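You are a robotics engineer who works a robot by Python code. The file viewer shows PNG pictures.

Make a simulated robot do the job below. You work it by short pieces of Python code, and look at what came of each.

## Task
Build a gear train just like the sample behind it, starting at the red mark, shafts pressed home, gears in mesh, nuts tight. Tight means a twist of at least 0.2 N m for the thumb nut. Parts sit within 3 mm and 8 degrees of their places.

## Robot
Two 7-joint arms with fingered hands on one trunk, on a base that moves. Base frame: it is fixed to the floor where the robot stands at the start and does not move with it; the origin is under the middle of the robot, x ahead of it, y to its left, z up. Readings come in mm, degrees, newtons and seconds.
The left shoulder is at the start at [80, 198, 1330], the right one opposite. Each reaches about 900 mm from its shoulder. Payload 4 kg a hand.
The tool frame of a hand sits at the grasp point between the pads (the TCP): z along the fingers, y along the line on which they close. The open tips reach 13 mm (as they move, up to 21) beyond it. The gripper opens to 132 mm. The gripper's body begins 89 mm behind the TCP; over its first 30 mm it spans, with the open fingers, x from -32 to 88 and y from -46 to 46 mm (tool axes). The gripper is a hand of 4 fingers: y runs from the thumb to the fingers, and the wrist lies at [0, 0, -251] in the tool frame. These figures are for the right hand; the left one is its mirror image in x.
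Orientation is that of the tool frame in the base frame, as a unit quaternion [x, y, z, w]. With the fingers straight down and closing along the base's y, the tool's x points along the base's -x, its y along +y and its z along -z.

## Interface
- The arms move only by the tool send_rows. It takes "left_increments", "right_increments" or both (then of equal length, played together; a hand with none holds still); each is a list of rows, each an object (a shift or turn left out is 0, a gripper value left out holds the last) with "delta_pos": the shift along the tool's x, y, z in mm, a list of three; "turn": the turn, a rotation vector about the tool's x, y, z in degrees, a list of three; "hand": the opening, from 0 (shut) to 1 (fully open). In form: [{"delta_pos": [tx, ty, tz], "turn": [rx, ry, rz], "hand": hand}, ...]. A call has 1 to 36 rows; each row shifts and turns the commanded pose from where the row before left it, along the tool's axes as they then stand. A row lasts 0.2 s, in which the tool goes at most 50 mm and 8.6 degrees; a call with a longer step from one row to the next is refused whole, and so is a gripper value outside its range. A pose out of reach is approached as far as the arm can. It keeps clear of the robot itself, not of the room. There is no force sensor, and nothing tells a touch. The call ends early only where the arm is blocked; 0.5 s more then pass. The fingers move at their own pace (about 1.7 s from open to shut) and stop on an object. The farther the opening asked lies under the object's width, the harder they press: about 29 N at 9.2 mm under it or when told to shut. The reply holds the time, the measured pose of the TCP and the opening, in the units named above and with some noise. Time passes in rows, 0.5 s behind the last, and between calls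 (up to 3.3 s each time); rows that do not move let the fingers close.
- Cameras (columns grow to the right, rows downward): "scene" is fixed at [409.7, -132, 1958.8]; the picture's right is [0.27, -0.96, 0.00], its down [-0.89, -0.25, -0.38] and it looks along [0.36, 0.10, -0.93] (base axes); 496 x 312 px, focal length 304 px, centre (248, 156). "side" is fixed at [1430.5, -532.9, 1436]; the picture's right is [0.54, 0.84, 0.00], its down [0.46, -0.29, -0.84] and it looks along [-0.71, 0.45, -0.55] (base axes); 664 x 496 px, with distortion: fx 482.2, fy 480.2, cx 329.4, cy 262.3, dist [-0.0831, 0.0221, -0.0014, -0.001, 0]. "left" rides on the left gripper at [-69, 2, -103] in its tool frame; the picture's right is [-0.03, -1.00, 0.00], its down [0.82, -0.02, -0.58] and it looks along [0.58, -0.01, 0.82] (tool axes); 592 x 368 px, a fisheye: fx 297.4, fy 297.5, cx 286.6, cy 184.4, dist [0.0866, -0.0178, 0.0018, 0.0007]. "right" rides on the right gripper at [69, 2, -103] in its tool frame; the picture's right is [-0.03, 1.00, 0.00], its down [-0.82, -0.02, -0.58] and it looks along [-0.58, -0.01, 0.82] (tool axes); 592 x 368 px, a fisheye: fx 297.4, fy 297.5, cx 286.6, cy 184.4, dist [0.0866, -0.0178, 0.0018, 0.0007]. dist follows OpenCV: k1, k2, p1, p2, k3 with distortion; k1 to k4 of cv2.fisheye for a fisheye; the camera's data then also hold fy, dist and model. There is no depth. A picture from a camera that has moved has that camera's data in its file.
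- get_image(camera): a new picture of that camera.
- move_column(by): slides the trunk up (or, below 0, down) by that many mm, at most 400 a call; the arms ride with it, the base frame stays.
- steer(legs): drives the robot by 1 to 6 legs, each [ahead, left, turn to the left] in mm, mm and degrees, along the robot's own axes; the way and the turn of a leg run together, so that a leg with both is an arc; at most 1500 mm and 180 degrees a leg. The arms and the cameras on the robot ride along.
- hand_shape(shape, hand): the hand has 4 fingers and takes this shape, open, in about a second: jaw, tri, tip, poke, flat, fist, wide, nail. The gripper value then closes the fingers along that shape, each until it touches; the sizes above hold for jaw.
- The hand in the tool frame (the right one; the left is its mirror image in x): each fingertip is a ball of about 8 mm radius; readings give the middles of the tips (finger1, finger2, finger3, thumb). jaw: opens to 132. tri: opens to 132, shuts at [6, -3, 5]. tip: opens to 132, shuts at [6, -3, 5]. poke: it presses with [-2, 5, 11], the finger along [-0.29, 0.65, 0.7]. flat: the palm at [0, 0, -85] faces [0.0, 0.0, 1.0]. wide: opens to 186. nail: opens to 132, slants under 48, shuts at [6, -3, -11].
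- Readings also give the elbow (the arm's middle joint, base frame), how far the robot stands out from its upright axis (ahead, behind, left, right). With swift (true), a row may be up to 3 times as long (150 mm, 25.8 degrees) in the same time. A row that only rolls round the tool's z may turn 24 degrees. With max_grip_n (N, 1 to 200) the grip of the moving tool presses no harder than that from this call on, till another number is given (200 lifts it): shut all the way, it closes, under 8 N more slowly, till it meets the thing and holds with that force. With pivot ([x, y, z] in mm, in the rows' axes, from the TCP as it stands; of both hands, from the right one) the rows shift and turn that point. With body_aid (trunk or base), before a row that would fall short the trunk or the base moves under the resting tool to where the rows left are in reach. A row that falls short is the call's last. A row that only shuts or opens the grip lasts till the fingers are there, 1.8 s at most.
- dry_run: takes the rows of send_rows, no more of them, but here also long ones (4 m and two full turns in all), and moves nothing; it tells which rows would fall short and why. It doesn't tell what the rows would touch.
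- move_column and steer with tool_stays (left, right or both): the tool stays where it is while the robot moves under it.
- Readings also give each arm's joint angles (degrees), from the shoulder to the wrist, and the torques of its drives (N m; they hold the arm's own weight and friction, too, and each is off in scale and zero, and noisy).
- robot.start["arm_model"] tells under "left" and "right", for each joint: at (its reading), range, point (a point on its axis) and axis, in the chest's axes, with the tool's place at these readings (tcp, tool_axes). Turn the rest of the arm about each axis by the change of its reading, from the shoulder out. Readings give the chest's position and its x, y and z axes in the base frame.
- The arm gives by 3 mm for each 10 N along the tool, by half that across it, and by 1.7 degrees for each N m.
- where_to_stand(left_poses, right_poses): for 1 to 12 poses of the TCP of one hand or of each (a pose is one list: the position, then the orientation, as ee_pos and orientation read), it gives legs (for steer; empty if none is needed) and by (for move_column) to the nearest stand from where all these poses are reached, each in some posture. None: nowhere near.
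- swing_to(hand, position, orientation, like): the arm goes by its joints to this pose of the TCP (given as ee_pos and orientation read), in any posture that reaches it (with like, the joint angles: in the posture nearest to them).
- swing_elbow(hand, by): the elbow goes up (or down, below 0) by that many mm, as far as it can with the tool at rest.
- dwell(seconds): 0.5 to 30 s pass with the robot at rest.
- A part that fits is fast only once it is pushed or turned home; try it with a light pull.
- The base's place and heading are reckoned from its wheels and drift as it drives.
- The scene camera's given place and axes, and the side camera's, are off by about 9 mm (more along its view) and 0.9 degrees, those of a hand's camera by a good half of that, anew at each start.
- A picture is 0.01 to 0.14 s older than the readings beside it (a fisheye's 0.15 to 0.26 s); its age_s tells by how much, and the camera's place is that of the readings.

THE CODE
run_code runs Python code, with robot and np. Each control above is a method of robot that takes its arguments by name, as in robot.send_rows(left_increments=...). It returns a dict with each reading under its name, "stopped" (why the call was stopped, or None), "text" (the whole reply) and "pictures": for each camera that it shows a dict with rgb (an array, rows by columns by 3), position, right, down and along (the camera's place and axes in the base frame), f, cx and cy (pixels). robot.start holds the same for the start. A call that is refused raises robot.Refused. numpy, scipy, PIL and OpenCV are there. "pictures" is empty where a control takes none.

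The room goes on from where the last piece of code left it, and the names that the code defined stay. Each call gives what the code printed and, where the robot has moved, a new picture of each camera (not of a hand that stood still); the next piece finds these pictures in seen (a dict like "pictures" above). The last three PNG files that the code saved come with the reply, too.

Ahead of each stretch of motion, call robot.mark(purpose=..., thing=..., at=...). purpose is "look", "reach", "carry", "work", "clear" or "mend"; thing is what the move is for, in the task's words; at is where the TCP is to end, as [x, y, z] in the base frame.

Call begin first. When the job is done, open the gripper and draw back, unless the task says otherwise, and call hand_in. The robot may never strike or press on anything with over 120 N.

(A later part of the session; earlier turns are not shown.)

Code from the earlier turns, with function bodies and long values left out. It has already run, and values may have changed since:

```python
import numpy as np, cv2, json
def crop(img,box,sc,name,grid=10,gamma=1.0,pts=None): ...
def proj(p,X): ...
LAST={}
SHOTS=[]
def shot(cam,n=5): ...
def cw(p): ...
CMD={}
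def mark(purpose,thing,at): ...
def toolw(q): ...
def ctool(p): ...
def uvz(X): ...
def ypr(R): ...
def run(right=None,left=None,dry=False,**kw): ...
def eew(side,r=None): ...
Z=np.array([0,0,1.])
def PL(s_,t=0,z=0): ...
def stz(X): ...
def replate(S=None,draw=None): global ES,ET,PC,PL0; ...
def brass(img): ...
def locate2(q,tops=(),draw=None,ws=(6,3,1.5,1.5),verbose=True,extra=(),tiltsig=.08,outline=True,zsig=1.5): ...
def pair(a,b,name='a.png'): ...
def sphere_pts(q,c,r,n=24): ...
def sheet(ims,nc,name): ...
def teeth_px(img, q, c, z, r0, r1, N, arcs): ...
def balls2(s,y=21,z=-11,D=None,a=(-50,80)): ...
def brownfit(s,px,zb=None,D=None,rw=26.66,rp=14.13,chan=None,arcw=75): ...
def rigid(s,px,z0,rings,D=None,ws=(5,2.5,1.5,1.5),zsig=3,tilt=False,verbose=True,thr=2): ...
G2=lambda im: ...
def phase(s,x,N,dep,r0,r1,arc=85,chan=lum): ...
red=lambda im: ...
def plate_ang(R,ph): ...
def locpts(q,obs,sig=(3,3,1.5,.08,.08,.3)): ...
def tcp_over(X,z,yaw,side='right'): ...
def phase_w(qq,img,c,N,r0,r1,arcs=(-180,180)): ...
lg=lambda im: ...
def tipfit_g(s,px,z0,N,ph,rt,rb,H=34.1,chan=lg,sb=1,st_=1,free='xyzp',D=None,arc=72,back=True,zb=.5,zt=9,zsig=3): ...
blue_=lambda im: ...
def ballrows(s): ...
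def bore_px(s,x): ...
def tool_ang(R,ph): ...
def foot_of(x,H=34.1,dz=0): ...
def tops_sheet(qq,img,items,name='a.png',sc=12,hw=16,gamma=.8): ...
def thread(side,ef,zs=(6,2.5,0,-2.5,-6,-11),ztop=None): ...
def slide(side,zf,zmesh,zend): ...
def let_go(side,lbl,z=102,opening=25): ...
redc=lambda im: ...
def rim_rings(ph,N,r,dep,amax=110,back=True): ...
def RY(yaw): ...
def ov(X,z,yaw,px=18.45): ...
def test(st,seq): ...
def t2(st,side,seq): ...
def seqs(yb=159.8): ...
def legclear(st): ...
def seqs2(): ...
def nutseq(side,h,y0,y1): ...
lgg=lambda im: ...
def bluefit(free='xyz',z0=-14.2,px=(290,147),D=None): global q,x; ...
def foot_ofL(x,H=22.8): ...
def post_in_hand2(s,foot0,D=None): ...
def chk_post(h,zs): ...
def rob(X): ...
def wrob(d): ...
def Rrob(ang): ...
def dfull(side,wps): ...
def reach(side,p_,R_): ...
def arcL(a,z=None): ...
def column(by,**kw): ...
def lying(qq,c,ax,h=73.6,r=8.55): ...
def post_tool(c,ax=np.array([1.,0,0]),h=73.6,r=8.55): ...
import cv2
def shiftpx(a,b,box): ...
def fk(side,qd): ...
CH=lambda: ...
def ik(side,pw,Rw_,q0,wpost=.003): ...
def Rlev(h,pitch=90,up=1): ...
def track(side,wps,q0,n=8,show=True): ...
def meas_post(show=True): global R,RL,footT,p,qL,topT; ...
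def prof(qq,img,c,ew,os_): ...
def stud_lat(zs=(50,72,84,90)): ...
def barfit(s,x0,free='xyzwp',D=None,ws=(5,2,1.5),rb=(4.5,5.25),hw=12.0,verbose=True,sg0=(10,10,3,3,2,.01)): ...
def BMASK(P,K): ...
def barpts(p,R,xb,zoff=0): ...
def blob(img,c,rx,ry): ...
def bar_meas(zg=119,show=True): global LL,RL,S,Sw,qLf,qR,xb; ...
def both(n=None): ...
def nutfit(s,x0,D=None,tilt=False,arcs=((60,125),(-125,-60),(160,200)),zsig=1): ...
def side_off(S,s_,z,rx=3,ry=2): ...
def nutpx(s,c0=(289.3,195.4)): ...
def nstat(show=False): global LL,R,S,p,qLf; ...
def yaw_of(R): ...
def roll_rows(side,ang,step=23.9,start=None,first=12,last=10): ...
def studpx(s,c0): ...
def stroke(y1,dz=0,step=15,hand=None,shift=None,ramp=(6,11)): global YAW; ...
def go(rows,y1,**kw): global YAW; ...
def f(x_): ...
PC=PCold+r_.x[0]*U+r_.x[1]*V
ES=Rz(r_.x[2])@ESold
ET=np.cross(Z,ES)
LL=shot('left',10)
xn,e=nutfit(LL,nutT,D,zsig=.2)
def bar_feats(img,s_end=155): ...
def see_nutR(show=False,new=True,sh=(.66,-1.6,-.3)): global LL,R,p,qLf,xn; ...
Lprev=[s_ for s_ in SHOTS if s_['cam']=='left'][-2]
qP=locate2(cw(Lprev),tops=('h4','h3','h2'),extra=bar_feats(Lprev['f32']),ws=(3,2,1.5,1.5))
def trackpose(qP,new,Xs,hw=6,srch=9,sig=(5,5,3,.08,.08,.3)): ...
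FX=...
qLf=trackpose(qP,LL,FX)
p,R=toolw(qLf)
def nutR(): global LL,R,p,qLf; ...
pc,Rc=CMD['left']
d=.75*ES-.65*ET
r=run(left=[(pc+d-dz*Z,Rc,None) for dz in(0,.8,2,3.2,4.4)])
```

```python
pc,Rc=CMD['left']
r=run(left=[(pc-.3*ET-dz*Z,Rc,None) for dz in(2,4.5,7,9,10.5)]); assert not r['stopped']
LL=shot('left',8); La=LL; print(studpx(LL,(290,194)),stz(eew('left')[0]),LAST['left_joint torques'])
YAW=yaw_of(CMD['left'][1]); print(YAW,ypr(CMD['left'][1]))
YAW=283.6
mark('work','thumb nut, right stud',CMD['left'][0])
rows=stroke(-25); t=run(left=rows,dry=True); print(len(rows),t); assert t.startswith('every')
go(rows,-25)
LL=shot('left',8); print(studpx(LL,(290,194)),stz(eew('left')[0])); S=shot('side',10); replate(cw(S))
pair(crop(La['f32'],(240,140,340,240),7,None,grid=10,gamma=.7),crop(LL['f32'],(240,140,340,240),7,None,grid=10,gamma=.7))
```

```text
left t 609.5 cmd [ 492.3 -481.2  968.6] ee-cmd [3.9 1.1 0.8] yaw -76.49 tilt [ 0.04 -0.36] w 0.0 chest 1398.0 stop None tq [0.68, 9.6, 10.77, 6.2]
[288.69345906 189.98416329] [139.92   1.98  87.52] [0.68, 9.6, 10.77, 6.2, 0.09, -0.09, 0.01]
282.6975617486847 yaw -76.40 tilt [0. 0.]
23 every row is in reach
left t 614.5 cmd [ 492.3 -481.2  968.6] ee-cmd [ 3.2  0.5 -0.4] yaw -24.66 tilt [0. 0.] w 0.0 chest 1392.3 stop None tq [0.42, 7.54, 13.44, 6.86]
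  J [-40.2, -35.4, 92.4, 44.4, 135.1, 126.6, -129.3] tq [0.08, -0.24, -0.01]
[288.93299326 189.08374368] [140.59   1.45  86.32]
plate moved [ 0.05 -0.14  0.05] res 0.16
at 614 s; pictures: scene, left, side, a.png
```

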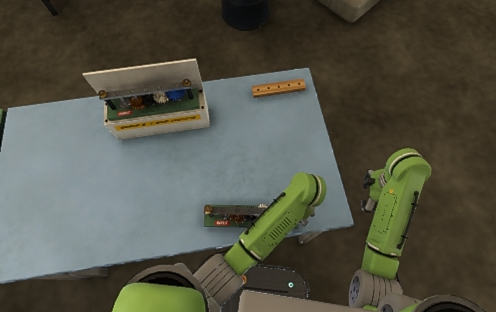

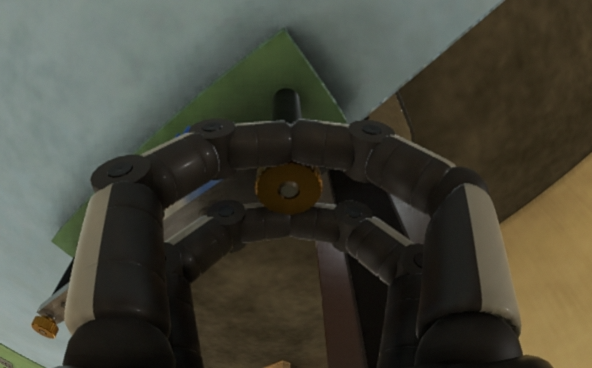

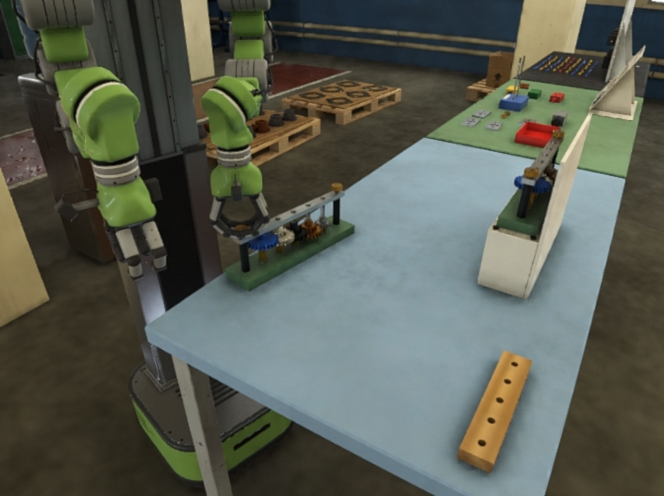

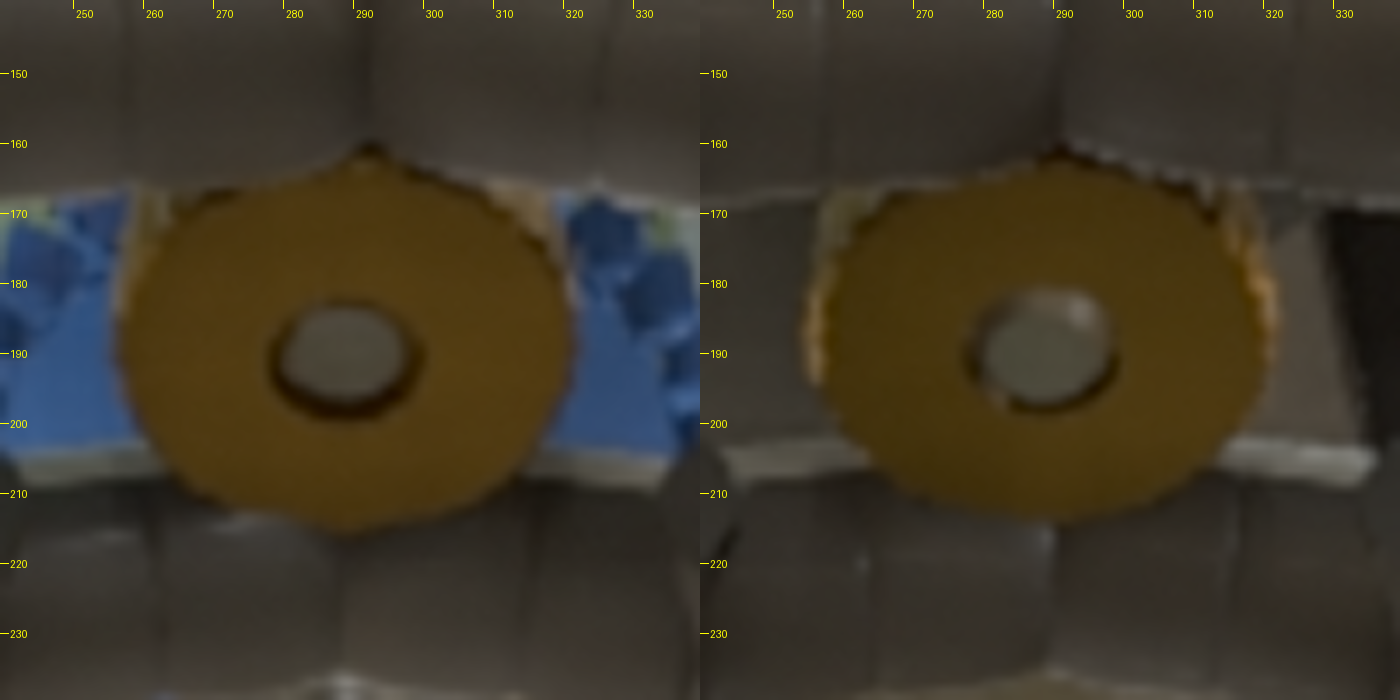

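```python
def nut_rel(s,cam_side='left'):
    """stud's top above the nut's top (mm), from the rims in the hand picture"""
    sp=studpx(s,(289,193)); qt_=ctool(s); b=brass(s['f32']); a=np.radians(np.r_[np.linspace(-25,25,9),np.linspace(155,205,9),np.linspace(70,110,9)])
    return sp
def cycle(y0,y1,dz):
    rows=stroke(y0,hand=18/132,dz=dz); t=run(left=rows,dry=True); assert t.startswith('every'),t
    go(rows,y0); Lo=shot('left',8); print('open',studpx(Lo,(289,192)).round(1),stz(eew('left')[0]).round(1))
    return Lo
def fwd(y1,dz=0,shift=None):
    p0,R0=CMD['left']; p1=p0+dz*Z+(0 if shift is None else shift); rows=[(p1,R0,None)]*(shift is not None or dz!=0)+[(p1,R0,0.),(p1,R0,None)]+stroke(y1,dz=dz,shift=shift); t=run(left=rows,dry=True); assert t.startswith('every'),t
    go(rows,y1); Lc=shot('left',8); print('closed',studpx(Lc,(289,192)).round(1),stz(eew('left')[0]).round(1),LAST['left_fingertips']); return Lc
Lo=cycle(297,-50,-1.2)
D=[]; xs,e=rigid(Lo,studpx(Lo,(289,192)),-16,[(12.65,.7,[(85,275)],-1,brass)],D=D,thr=1,zsig=2)
crop(Lo['f32'],(240,130,340,240),8,'a.png',grid=10,gamma=.7,pts=D)
```

```text
left t 620.7 cmd [ 492.3 -481.2  967.4] ee-cmd [3.8 0.1 1.1] yaw -62.56 tilt [0.35 0.08] w 17.2 chest 1395.1 stop None tq [0.6, 8.81, 10.93, 6.29]
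  J [-40.5, -11.3, 42.0, 87.7, 104.2, 165.1, 162.3] tq [-0.29, -0.23, -0.02]
open [288.4 191.5] [140.8   2.1  86.6]
hub top in tool [  0.51   0.06 -15.71] tilt [ 0. -0.] n [47] med [0.32]
at 621 s; pictures: scene, left, side, a.png
```

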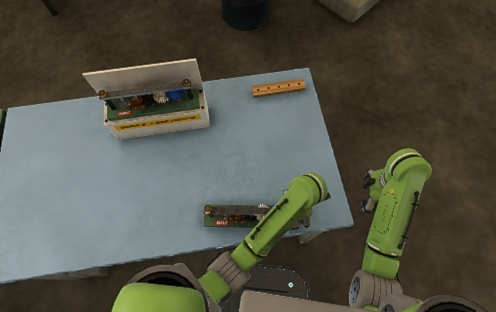

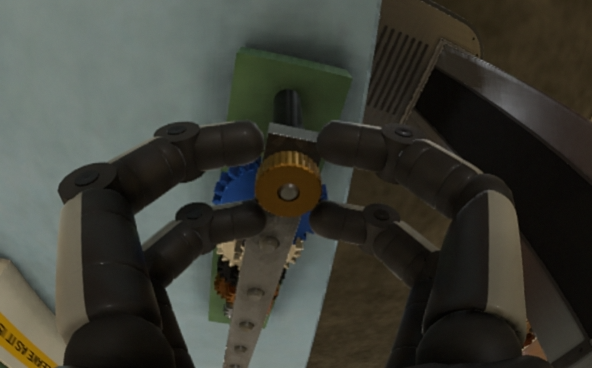

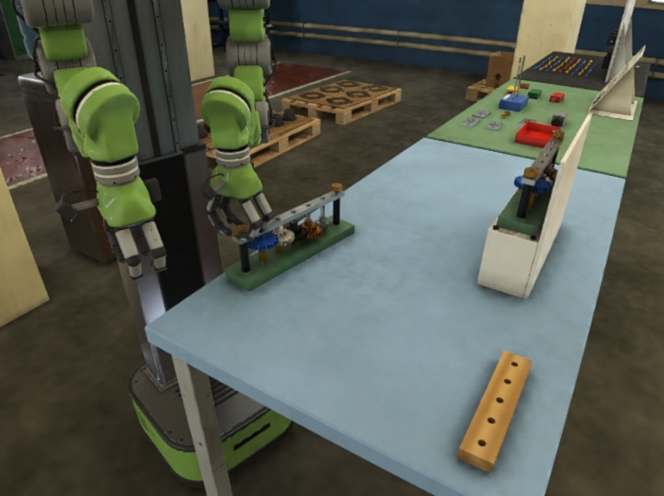

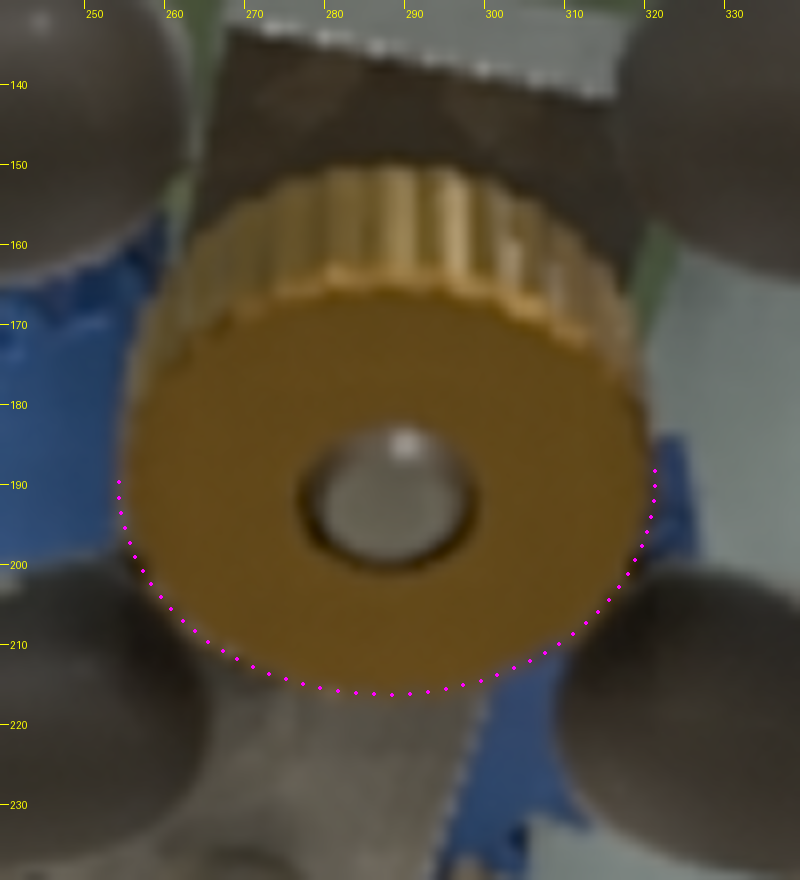

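```python
from PIL import Image
S=shot('side',6); LL=shot('left',6); SC=shot('scene',4)
Image.fromarray(S['rgb']).resize((1328,992),Image.LANCZOS).save('a_side.png')
Image.fromarray(LL['rgb']).resize((1184,736),Image.LANCZOS).save('a_left.png')
Image.fromarray(SC['rgb']).resize((992,624),Image.LANCZOS).save('a_scene.png')
print(LAST['left_joint angles'],LAST['left_joint torques'],LAST['right_joint angles'])
print(uvz(CMD['left'][0]),stz(eew('left')[0]),uvz(CMD['right'][0]))
```

```text
[-40.5, -11.3, 42.0, 87.7, 104.2, 165.1, 162.3] [0.6, 8.81, 10.93, 6.29, -0.29, -0.23, -0.02] [11.8, -34.5, 84.3, 65.1, 115.2, 154.0, -69.9]
[ 492.3 -481.2  967.4] [140.85   2.11  86.62] [ 493.3 -713.5 1021.3]
at 621 s; pictures: a_side.png, a_left.png, a_scene.png
```

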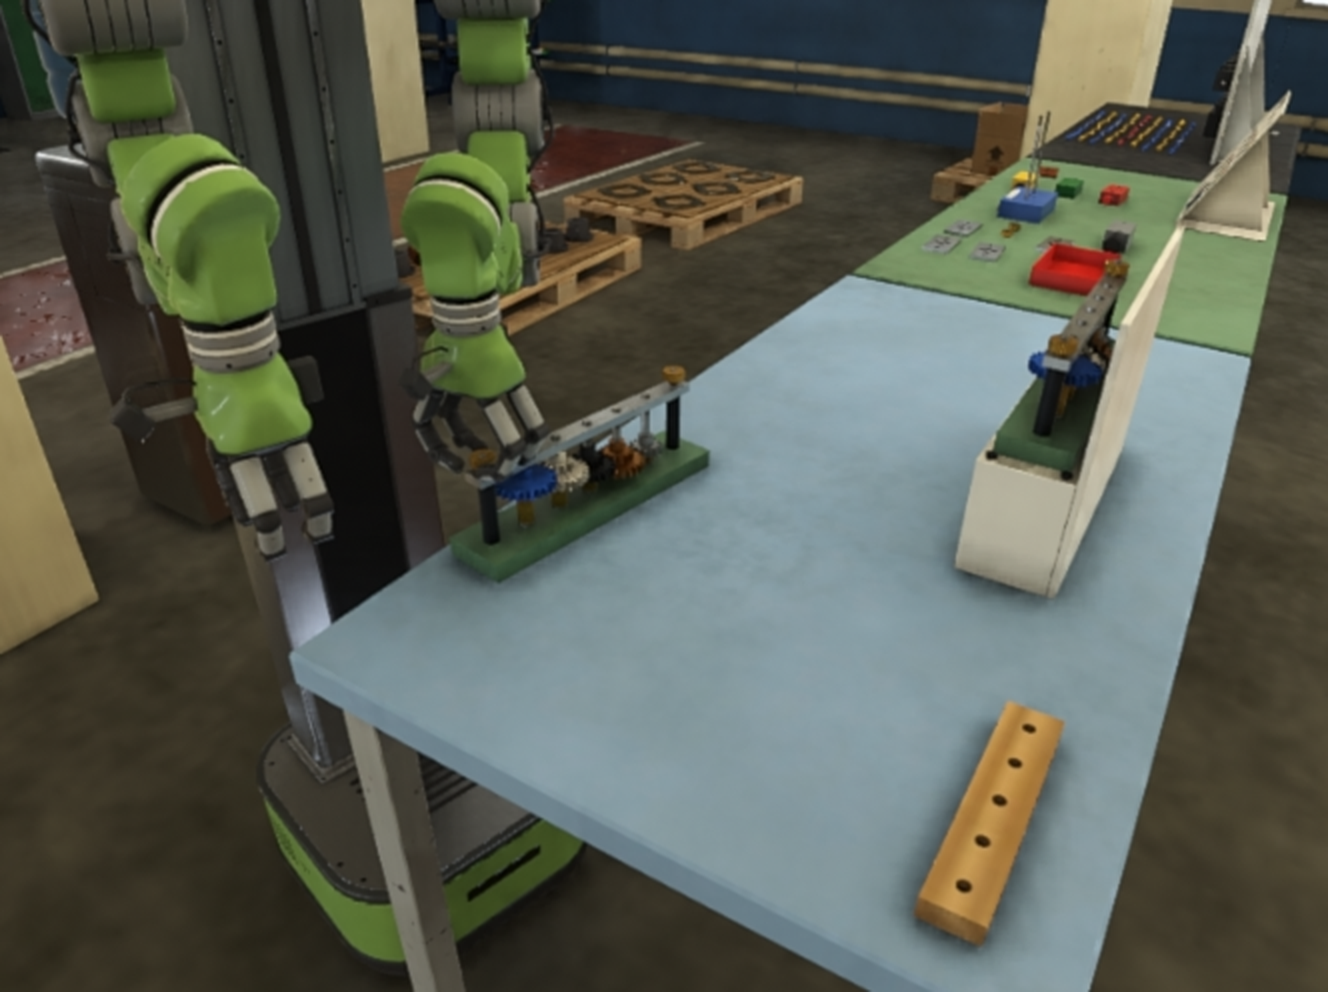

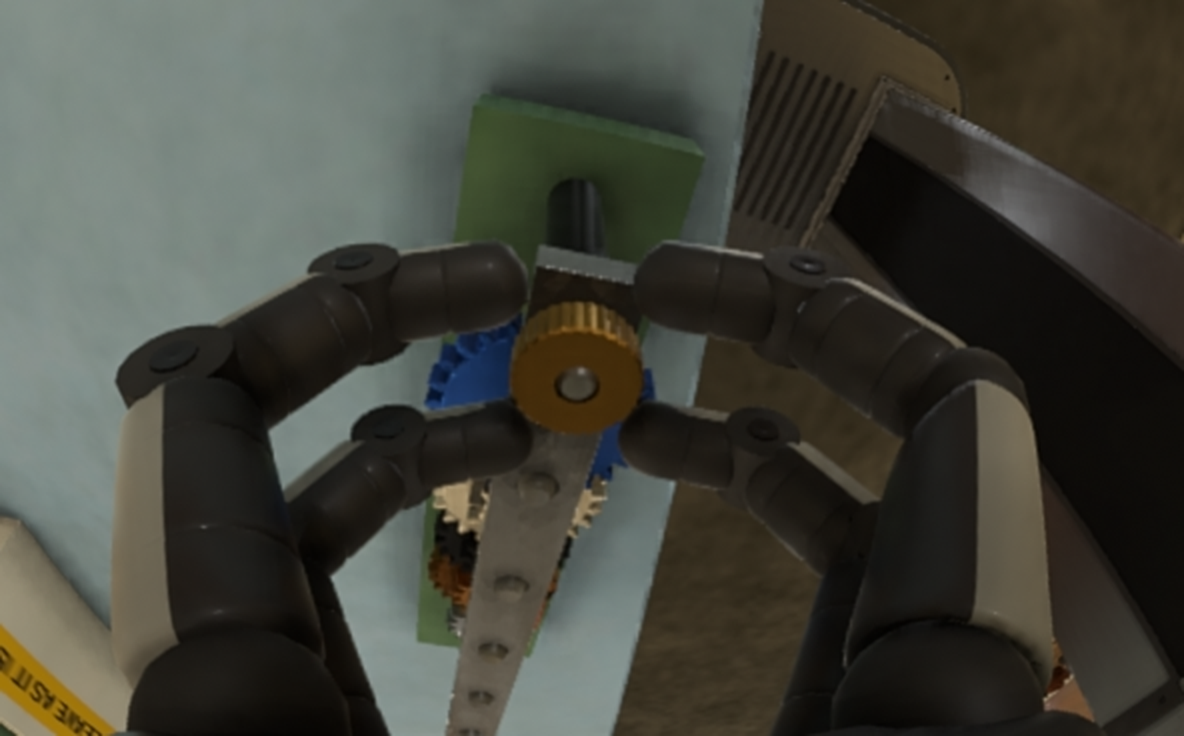

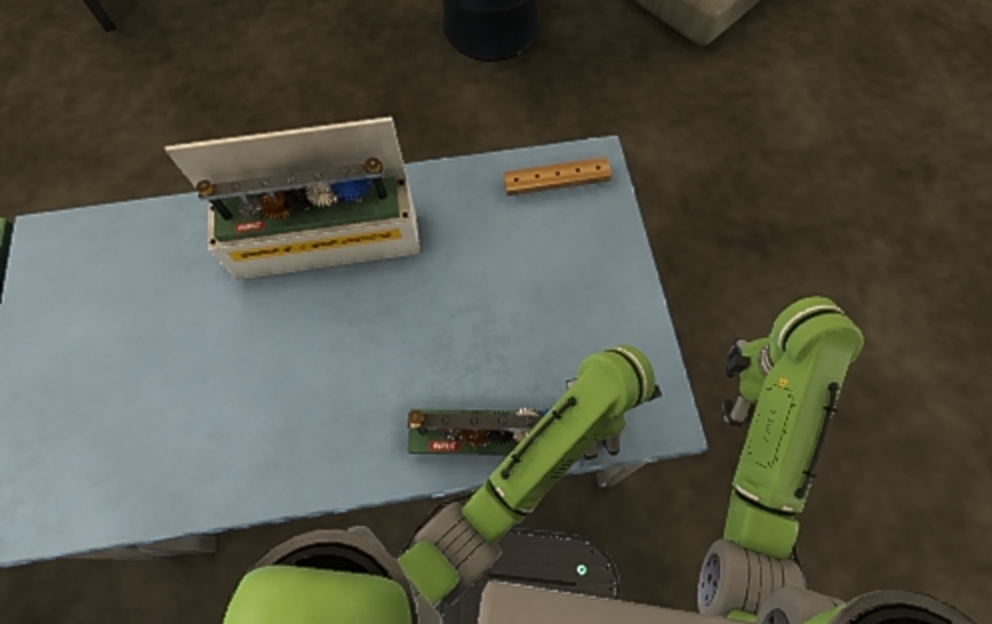

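```python
mark('work','thumb nut, right stud',CMD['left'][0])
Lc=fwd(-50,dz=-1.0)
S=shot('side',6)
pair(crop(LL['rgb'],(230,130,350,240),6,None),crop(Lc['rgb'],(230,130,350,240),6,None),'a.png')
replate(cw(S))
```

```text
left t 627.4 cmd [ 492.3 -481.2  966.4] ee-cmd [ 2.8  0.5 -1. ] yaw -49.90 tilt [ 0.16 -0.02] w 0.1 chest 1392.6 stop None tq [1.11, 7.55, 12.88, 6.16]
  J [-40.2, -35.4, 92.0, 44.6, 135.4, 126.1, -154.2] tq [-0.28, -0.19, -0.05]
closed [288.4 192.3] [140.6   1.   83.5] [[-17.2, 5.2, -10.9], [17.8, 5.3, -11.1], [17.4, -5.5, -11.4], [-18.6, -5.7, -11.2]]
plate moved [ 0.16 -0.03 -0.  ] res 0.16
at 627 s; pictures: scene, left, side, a.png
```

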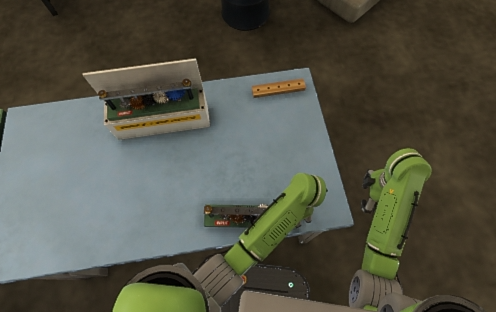

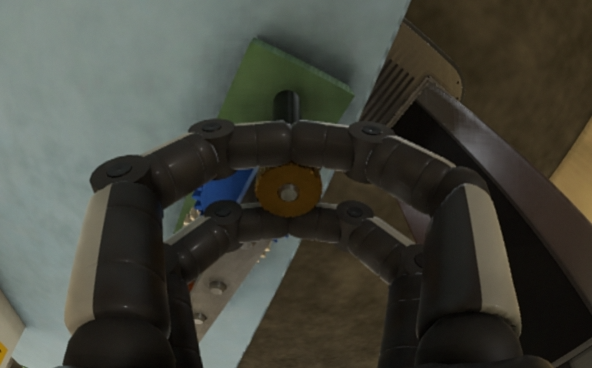

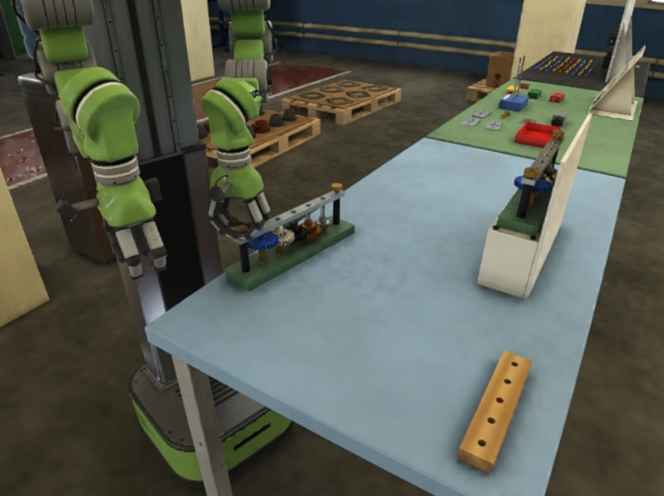

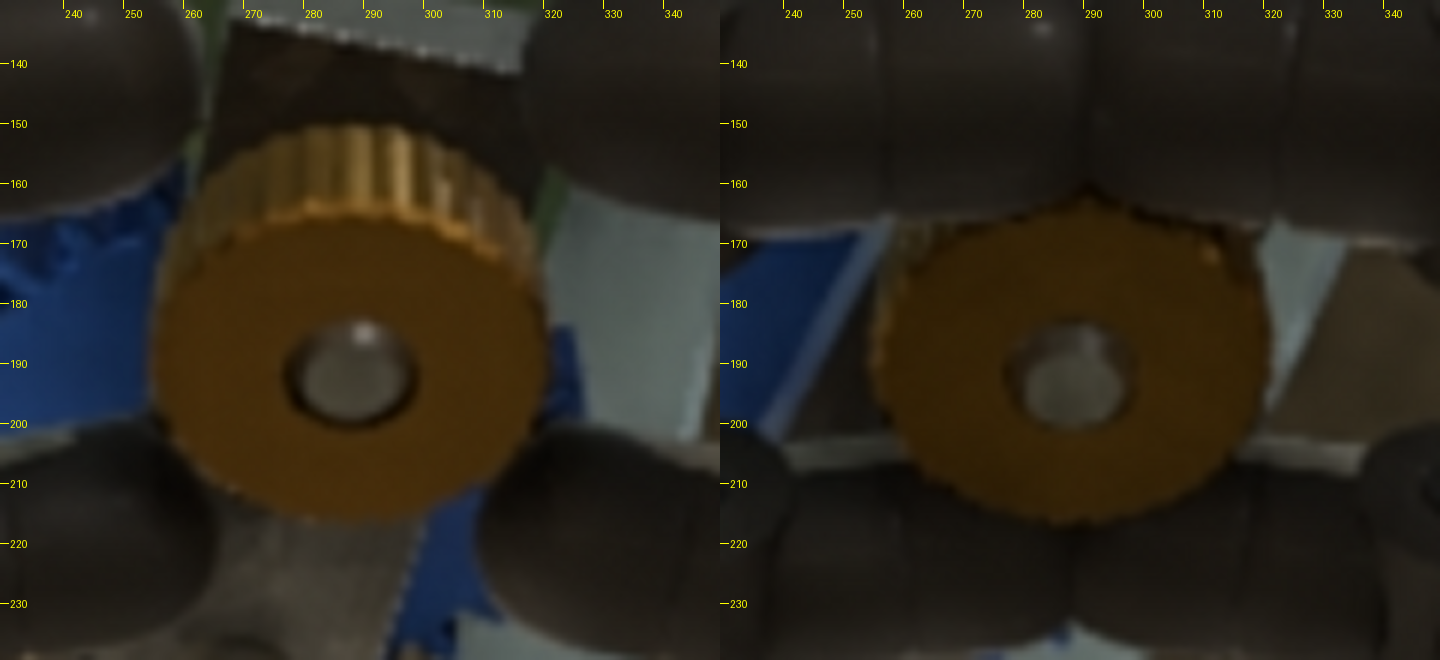

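```python
Lo=cycle(297,-50,0)
px=studpx(Lo,(289,192)); assert np.abs(px-np.array([288.5,192])).max()<6,px
Lc=fwd(-50,dz=0)
S=shot('side',6)
pair(crop(Lo['rgb'],(230,130,350,240),6,None),crop(Lc['rgb'],(230,130,350,240),6,None),'a.png')
replate(cw(S))
```

```text
left t 633.8 cmd [ 492.3 -481.2  966.4] ee-cmd [ 2.5  0.1 -1. ] yaw -62.72 tilt [-0.1  -0.06] w 17.5 chest 1397.7 stop None tq [0.74, 9.47, 10.58, 6.52]
  J [-40.1, -10.8, 40.9, 88.3, 105.0, 164.8, 162.4] tq [-0.23, -0.25, 0.04]
open [289.2 191.5] [140.9   0.9  83.5]
left t 640.3 cmd [ 492.3 -481.2  966.4] ee-cmd [3.8 0.8 0.6] yaw -49.64 tilt [0.09 0.07] w 0.3 chest 1392.2 stop None tq [1.01, 8.98, 13.29, 7.47]
  J [-40.2, -35.1, 91.7, 44.7, 135.0, 126.6, -154.3] tq [-0.41, -0.34, 0.05]
closed [287.6 190.7] [140.    2.   85.1] [[-17.9, 5.2, -10.0], [18.3, 4.3, -11.9], [17.8, -5.2, -11.1], [-17.8, -5.3, -10.7]]
plate moved [-0.08  0.15  0.01] res 0.15
at 640 s; pictures: scene, side, a.png
```

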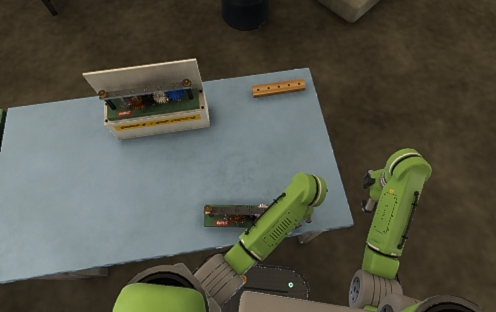

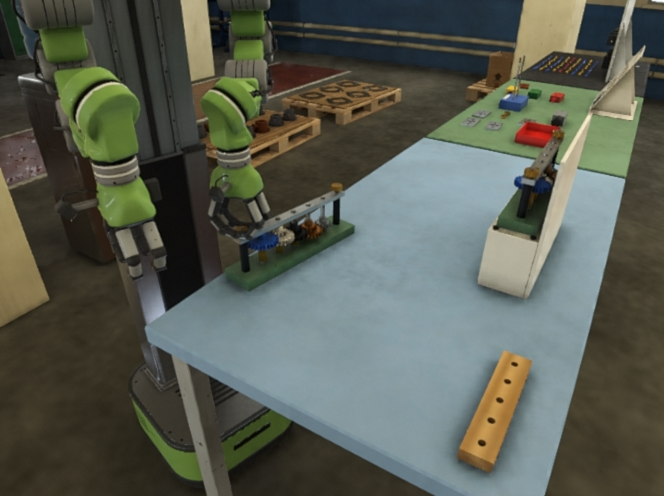

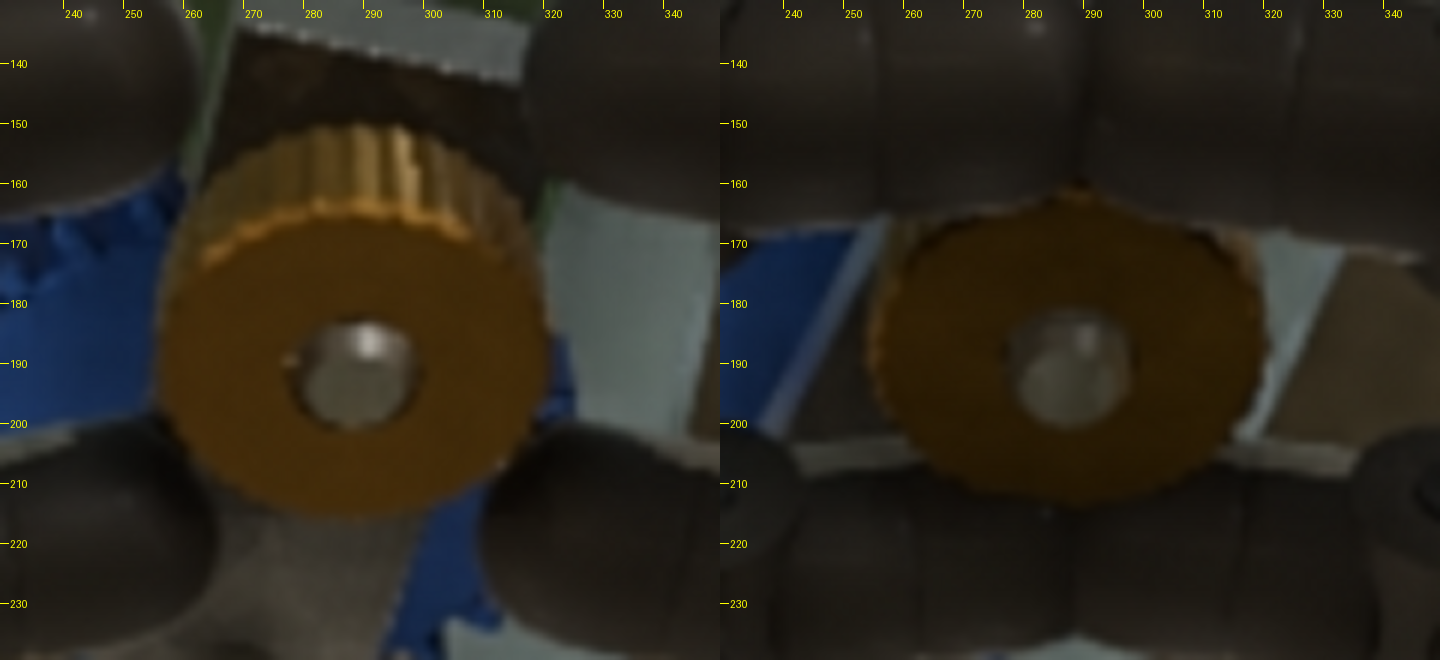

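```python
Lo_prev=Lo
Lo=cycle(297,-50,0)
S=shot('side',10)
pair(crop(Lo_prev['rgb'],(230,130,350,240),6,None),crop(Lo['rgb'],(230,130,350,240),6,None),'a.png')
for s in (LL,Lo_prev,Lo):
    print(nutfit(s,(0.5,0,-15.5),arcs=((60,125),(-125,-60),(160,200))))
crop(S['rgb'],(215,205,275,265),14,'b.png',gamma=.7)
```

```text
left t 646.7 cmd [ 492.3 -481.2  966.4] ee-cmd [ 3.2  1.  -1.2] yaw -62.72 tilt [-0.12  0.19] w 18.3 chest 1396.3 stop None tq [1.3, 9.36, 10.52, 6.65]
  J [-40.2, -11.0, 41.6, 87.6, 104.6, 165.1, 162.1] tq [-0.28, -0.25, 0.03]
open [289.1 191.2] [140.    1.3  83.3]
hub top in tool [ -0.56   0.04 -17.05] tilt [ 0. -0.] n [42, 71] med [0.52, 0.14]
(array([-5.60226617e-01,  3.99720205e-02, -1.70507113e+01,  1.26832027e-04,
       -1.29882594e-04]), 0.52)
hub top in tool [  1.87  -0.2  -14.58] tilt [-0. -0.] n [42, 57] med [0.5, 0.19]
(array([ 1.86535789e+00, -1.97276280e-01, -1.45788740e+01, -7.35315921e-05,
       -2.06333217e-04]), 0.5)
hub top in tool [ -0.36  -0.52 -15.56] tilt [-0. -0.] n [42, 42] med [0.61, 0.83]
(array([-3.59434352e-01, -5.24432736e-01, -1.55583766e+01, -2.11395895e-04,
       -1.73398589e-04]), 0.83)
at 647 s; pictures: scene, left, side, a.png, b.png
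```

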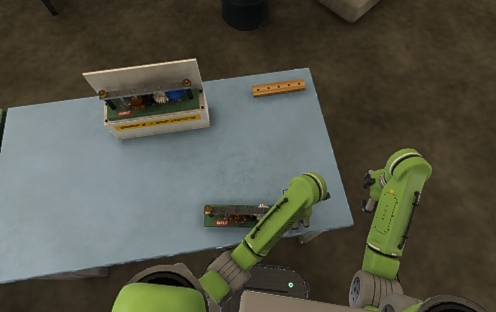

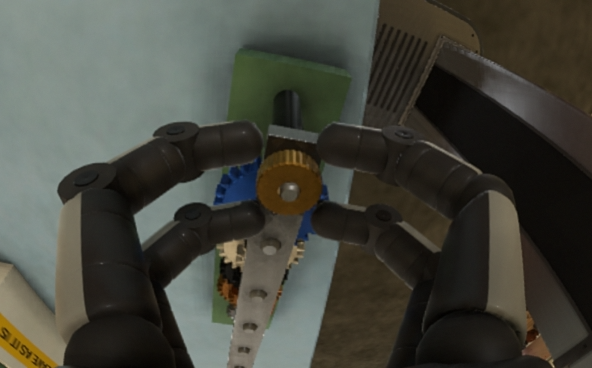

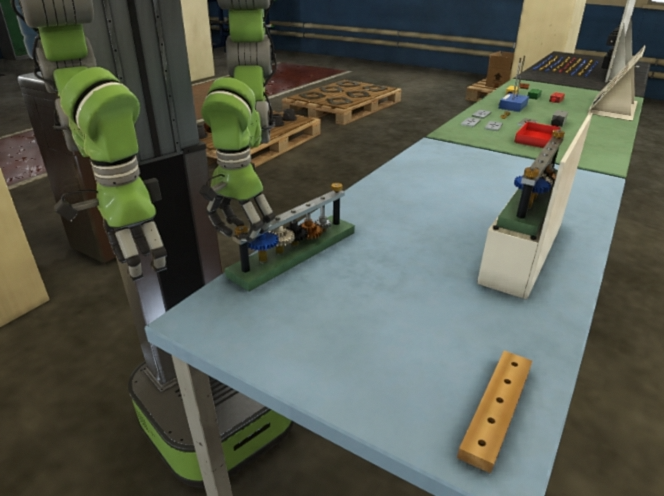

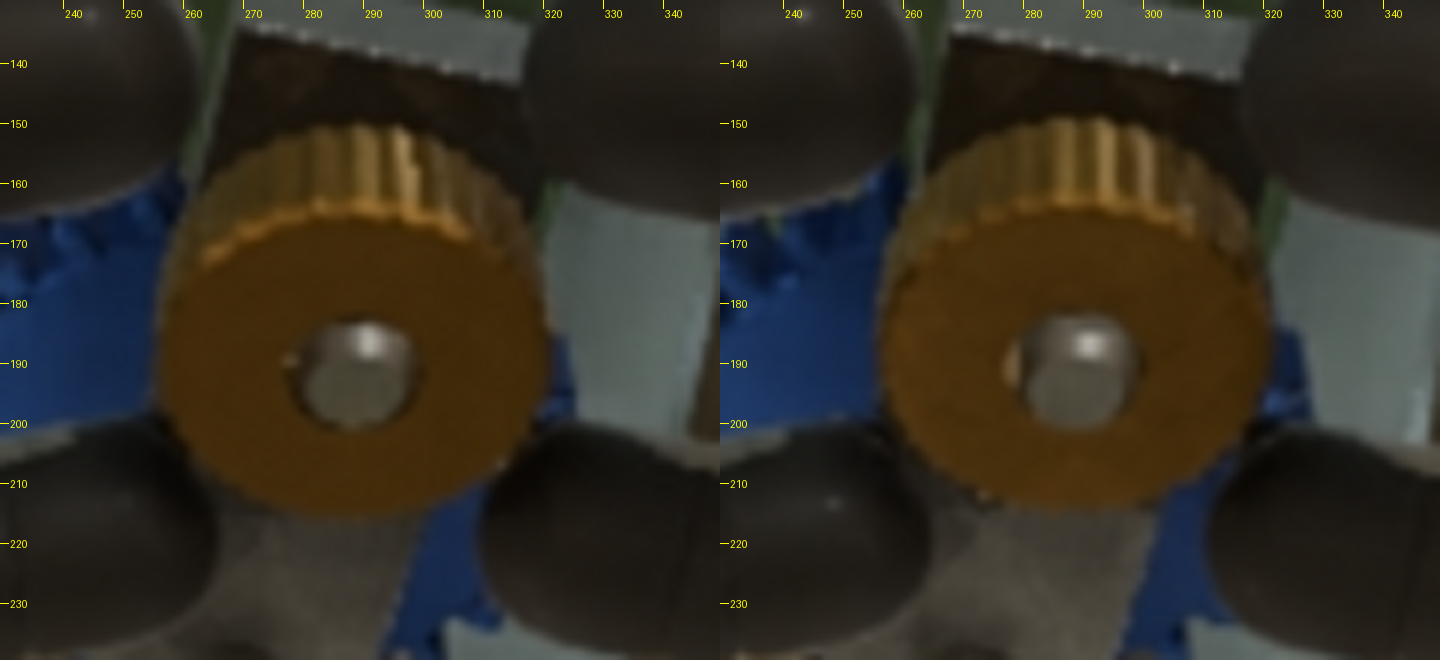

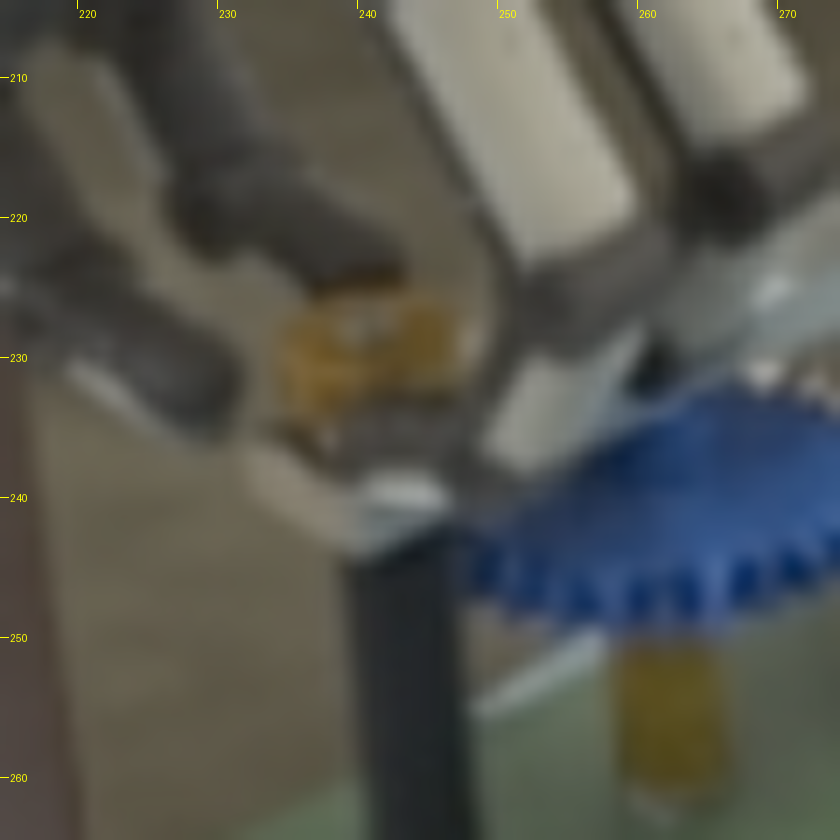

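```python
from scipy.ndimage import map_coordinates,gaussian_filter1d
def prof_edges(s,cx):
    im=s['f32']; ys=np.arange(125,225,.1); out={}
    P=np.stack([np.mean([map_coordinates(im[:,:,k],[ys,np.full_like(ys,cx+d)],order=3) for d in np.linspace(-2,2,9)],0) for k in range(3)],1)
    return ys,P
import matplotlib; matplotlib.use('Agg')
```

```text
Traceback (most recent call last):
  File "code359", line 6, in <module>
    import matplotlib; matplotlib.use('Agg')
    ^^^^^^^^^^^^^^^^^
ModuleNotFoundError: No module named 'matplotlib'
at 647 s; pictures: none, as the robot has not moved
```

```python
from scipy.ndimage import map_coordinates,gaussian_filter1d
def pe(s,cx):
    im=s['f32']; ys=np.arange(125,225,.1)
    P=np.stack([np.mean([map_coordinates(im[:,:,k],[ys,np.full_like(ys,cx+d)],order=3) for d in np.linspace(-2.5,2.5,11)],0) for k in range(3)],1)
    def ed(ch,a,b,sg):
        d=sg*gaussian_filter1d(ch,6,order=1); m=(ys>a)&(ys<b); return ys[m][np.argmax(d[m])]
    B=P[:,2]; L=P.sum(1); br=P[:,0]-P[:,2]
    return dict(bar_end=ed(L,133,143,-1),nut_low=ed(L,146,154,1),nut_near=ed(L,162,170,-1),bore_near=ed(B,178,185,1),stud_far=ed(B,197,204,-1),nut_far=ed(B,210,220,1))
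for s in (LL,Lo_prev,Lo):
    e=pe(s,288.7); print({k:round(float(v),1) for k,v in e.items()},'far-stud',round(e['nut_far']-e['stud_far'],1),'low-bar',round(e['nut_low']-e['bar_end'],1),'near-stud',round(e['nut_near']-e['stud_far'],1))
qt=ctool(Lo)
for z in(-17,-16,-15,-14,-13): print(z,proj(qt,np.array([[0.5-12.5,0,z],[.5+12.5,0,z],[.5-12.5,0,z+10],[.5,0,z]])).round(1).tolist())
```

```text
{'bar_end': 136.6, 'nut_low': 150.5, 'nut_near': 165.2, 'bore_near': 183.4, 'stud_far': 199.2, 'nut_far': 216.4} far-stud 17.2 low-bar 13.9 near-stud -34.0
{'bar_end': 138.1, 'nut_low': 150.6, 'nut_near': 165.3, 'bore_near': 183.7, 'stud_far': 200.7, 'nut_far': 215.5} far-stud 14.8 low-bar 12.5 near-stud -35.4
{'bar_end': 138.7, 'nut_low': 149.4, 'nut_near': 163.9, 'bore_near': 182.3, 'stud_far': 201.1, 'nut_far': 214.3} far-stud 13.2 low-bar 10.7 near-stud -37.2
-17 [[288.8, 166.3], [287.5, 219.4], [288.5, 151.9], [288.2, 194.7]]
-16 [[288.8, 164.7], [287.5, 217.7], [288.4, 150.6], [288.1, 193.0]]
-15 [[288.8, 163.2], [287.5, 216.0], [288.4, 149.3], [288.1, 191.4]]
-14 [[288.7, 161.7], [287.5, 214.4], [288.4, 148.0], [288.1, 189.8]]
-13 [[288.7, 160.2], [287.4, 212.7], [288.3, 146.7], [288.0, 188.2]]
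at 647 s; pictures: none, as the robot has not moved
```

```python
def platemove():
    pc,es,et=PC.copy(),ES.copy(),ET.copy(); replate(cw(shot('side',6))); return np.linalg.norm(PC-pc),np.degrees(np.arcsin(np.cross(es,ES)[2]))
p0,R0=CMD['left']
rows=[(p0,R0,0.),(p0,R0,None)]+stroke(125); assert run(left=rows,dry=True).startswith('every')
go(rows,125,max_grip_n=8); print(LAST['left_fingertips']); L1=shot('left',8); d,a=platemove(); assert d<2 and abs(a)<1
rows=stroke(-50); assert run(left=rows,dry=True).startswith('every')
go(rows,-50); print(LAST['left_fingertips']); Lc=shot('left',8); d,a=platemove()
pair(crop(L1['rgb'],(230,130,350,240),6,None,gamma=.7),crop(Lc['rgb'],(230,130,350,240),6,None,gamma=.7),'a.png')
```

```text
left t 651.4 cmd [ 492.3 -481.2  966.4] ee-cmd [ 3.1  1.  -0.9] yaw 125.23 tilt [ 0.23 -0.12] w 0.0 chest 1395.8 stop None tq [0.94, 8.55, 12.56, 6.57]
  J [-40.2, -26.1, 70.7, 64.6, 125.8, 140.3, 11.3] tq [-0.5, -0.43, -0.05]
[[-17.5, 4.6, -11.1], [18.9, 3.9, -10.4], [18.0, -5.6, -11.6], [-18.2, -6.8, -10.4]]
plate moved [-0.18 -0.02  0.03] res 0.15
left t 654.7 cmd [ 492.3 -481.2  966.4] ee-cmd [ 3.1  1.  -0.9] yaw -49.64 tilt [0.02 0.16] w 0.0 chest 1392.5 stop None tq [0.76, 7.92, 13.51, 7.51]
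  J [-40.2, -35.2, 92.2, 44.1, 135.3, 126.2, -154.0] tq [0.14, -0.14, 0.01]
[[-17.5, 4.6, -11.1], [18.9, 3.9, -10.4], [17.7, -4.9, -10.9], [-19.1, -5.9, -10.8]]
plate moved [-0.03 -0.01 -0.04] res 0.18
at 655 s; pictures: scene, left, side, a.png
```

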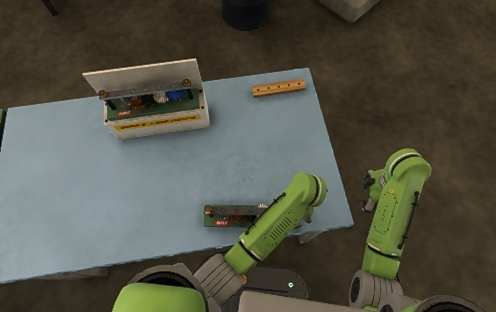

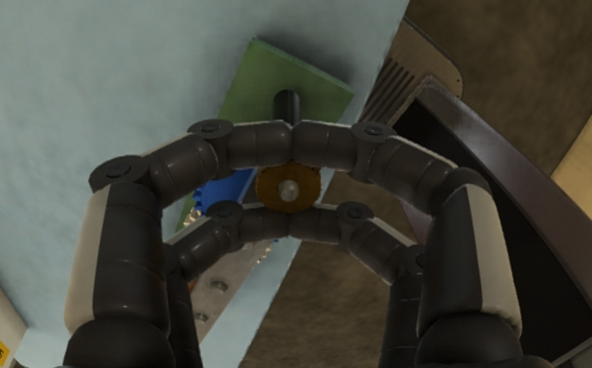

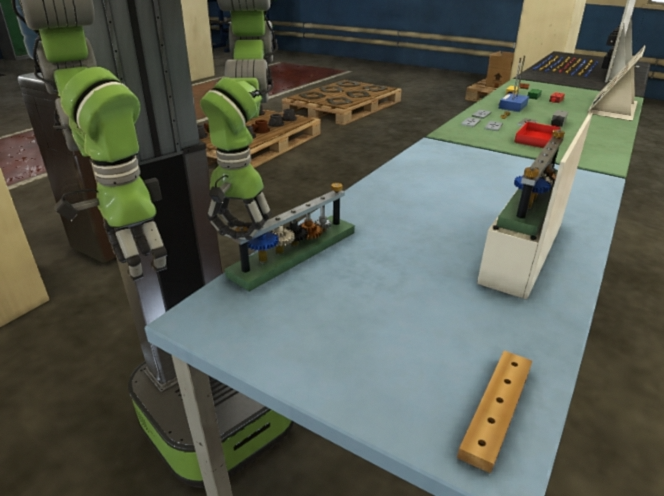

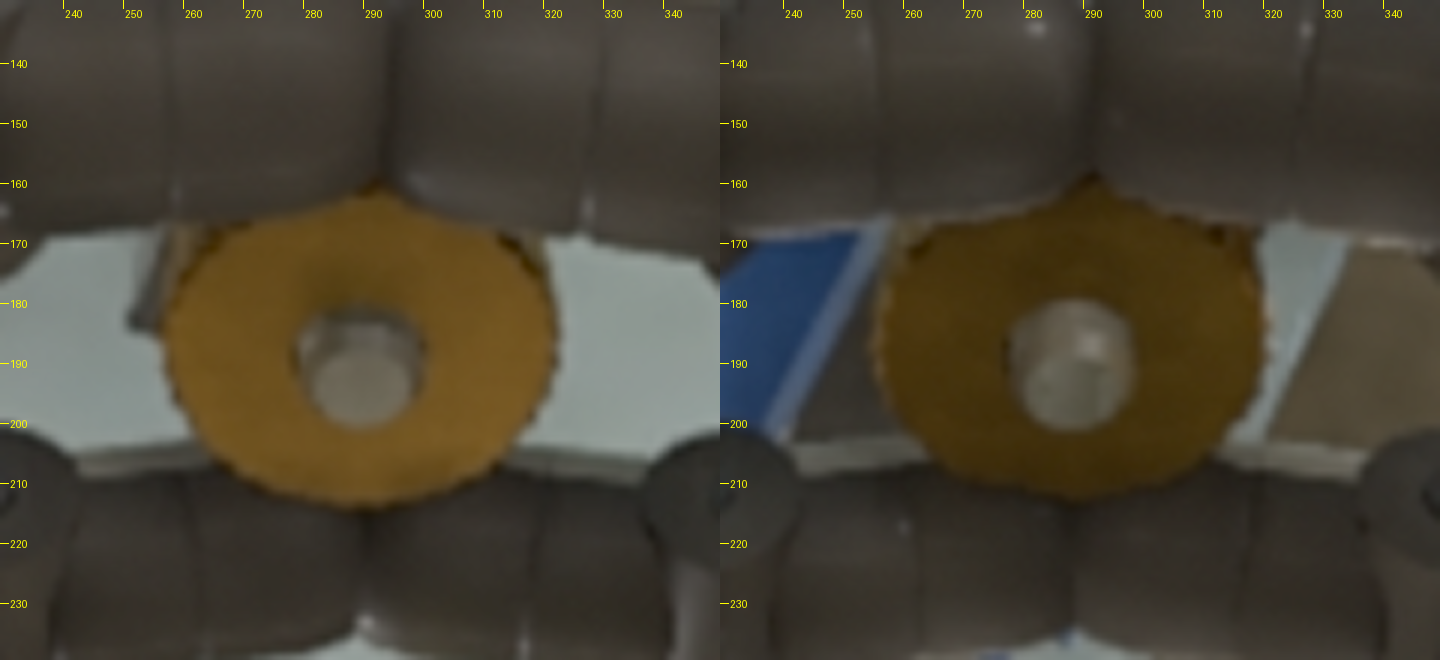

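```python
def pe2(s,cx):
    im=s['f32']; ys=np.arange(125,225,.1)
    P=np.stack([np.mean([map_coordinates(im[:,:,k],[ys,np.full_like(ys,cx+d)],order=3) for d in np.linspace(-2.5,2.5,11)],0) for k in range(3)],1)
    def ed(ch,a,b,sg):
        d=sg*gaussian_filter1d(ch,6,order=1); m=(ys>a)&(ys<b); return ys[m][np.argmax(d[m])]
    B=P[:,2]; R_=P[:,0]
    e=dict(bore_near=ed(B,176,186,1),stud_far=ed(B,197,204,-1),nut_far=ed(R_,208,220,-1))
    return {k:round(float(v),1) for k,v in e.items()},round(e['nut_far']-e['stud_far'],1),round(e['stud_far']-e['bore_near'],1)
Ls=[s for s in SHOTS[-40:] if s['cam']=='left']
for s in Ls:
    rd=s['read']; print(s['id'],rd['t'],rd['left_width'],pe2(s,studpx(s,(289,192))[0]))
# sample nut in the side camera and mine
S=shot('side',16)
pair(crop(S['rgb'],(515,158,550,193),16,None,gamma=.7),crop(S['rgb'],(320,172,355,207),16,None,gamma=.7),'a.png')
```

```text
391 574.5 0.0 ({'bore_near': 184.4, 'stud_far': 201.4, 'nut_far': 218.4}, np.float64(17.0), np.float64(17.0))
393 575.5 0.0 ({'bore_near': 183.1, 'stud_far': 200.3, 'nut_far': 218.0}, np.float64(17.7), np.float64(17.2))
395 576.6 0.0 ({'bore_near': 186.0, 'stud_far': 198.4, 'nut_far': 217.8}, np.float64(19.4), np.float64(12.4))
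397 577.7 0.0 ({'bore_near': 186.0, 'stud_far': 203.5, 'nut_far': 210.7}, np.float64(7.2), np.float64(17.5))
399 580.5 0.0 ({'bore_near': 186.0, 'stud_far': 203.9, 'nut_far': 220.0}, np.float64(16.1), np.float64(17.9))
404 591.2 19.9 ({'bore_near': 182.3, 'stud_far': 197.6, 'nut_far': 211.0}, np.float64(13.4), np.float64(15.3))
405 595.9 25.2 ({'bore_near': 177.9, 'stud_far': 202.5, 'nut_far': 217.9}, np.float64(15.4), np.float64(24.6))
406 597.7 18.4 ({'bore_near': 179.1, 'stud_far': 200.0, 'nut_far': 214.1}, np.float64(14.1), np.float64(20.9))
407 600.5 0.0 ({'bore_near': 181.8, 'stud_far': 203.4, 'nut_far': 215.9}, np.float64(12.5), np.float64(21.6))
408 605.3 0.0 ({'bore_near': 181.5, 'stud_far': 203.2, 'nut_far': 215.6}, np.float64(12.4), np.float64(21.7))
410 606.1 0.0 ({'bore_near': 181.2, 'stud_far': 203.2, 'nut_far': 215.7}, np.float64(12.5), np.float64(22.0))
411 606.7 0.0 ({'bore_near': 181.3, 'stud_far': 198.5, 'nut_far': 215.7}, np.float64(17.2), np.float64(17.2))
412 608.0 0.0 ({'bore_near': 181.9, 'stud_far': 203.4, 'nut_far': 216.7}, np.float64(13.3), np.float64(21.5))
413 609.5 0.0 ({'bore_near': 183.8, 'stud_far': 197.1, 'nut_far': 215.4}, np.float64(18.3), np.float64(13.3))
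414 614.5 0.0 ({'bore_near': 181.0, 'stud_far': 197.1, 'nut_far': 218.1}, np.float64(21.0), np.float64(16.1))
416 620.7 17.2 ({'bore_near': 183.4, 'stud_far': 199.2, 'nut_far': 216.6}, np.float64(17.4), np.float64(15.8))
418 620.7 17.2 ({'bore_near': 183.4, 'stud_far': 199.2, 'nut_far': 216.8}, np.float64(17.6), np.float64(15.8))
420 627.4 0.1 ({'bore_near': 183.8, 'stud_far': 200.7, 'nut_far': 216.6}, np.float64(15.9), np.float64(16.9))
422 633.8 17.5 ({'bore_near': 183.7, 'stud_far': 200.6, 'nut_far': 216.7}, np.float64(16.1), np.float64(16.9))
423 640.3 0.3 ({'bore_near': 181.0, 'stud_far': 200.6, 'nut_far': 213.5}, np.float64(12.9), np.float64(19.6))
425 646.7 18.3 ({'bore_near': 182.3, 'stud_far': 201.1, 'nut_far': 214.4}, np.float64(13.3), np.float64(18.8))
427 651.4 0.0 ({'bore_near': 183.6, 'stud_far': 200.5, 'nut_far': 213.5}, np.float64(13.0), np.float64(16.9))
429 654.7 0.0 ({'bore_near': 179.7, 'stud_far': 201.1, 'nut_far': 212.5}, np.float64(11.4), np.float64(21.4))
at 655 s; pictures: a.png
```

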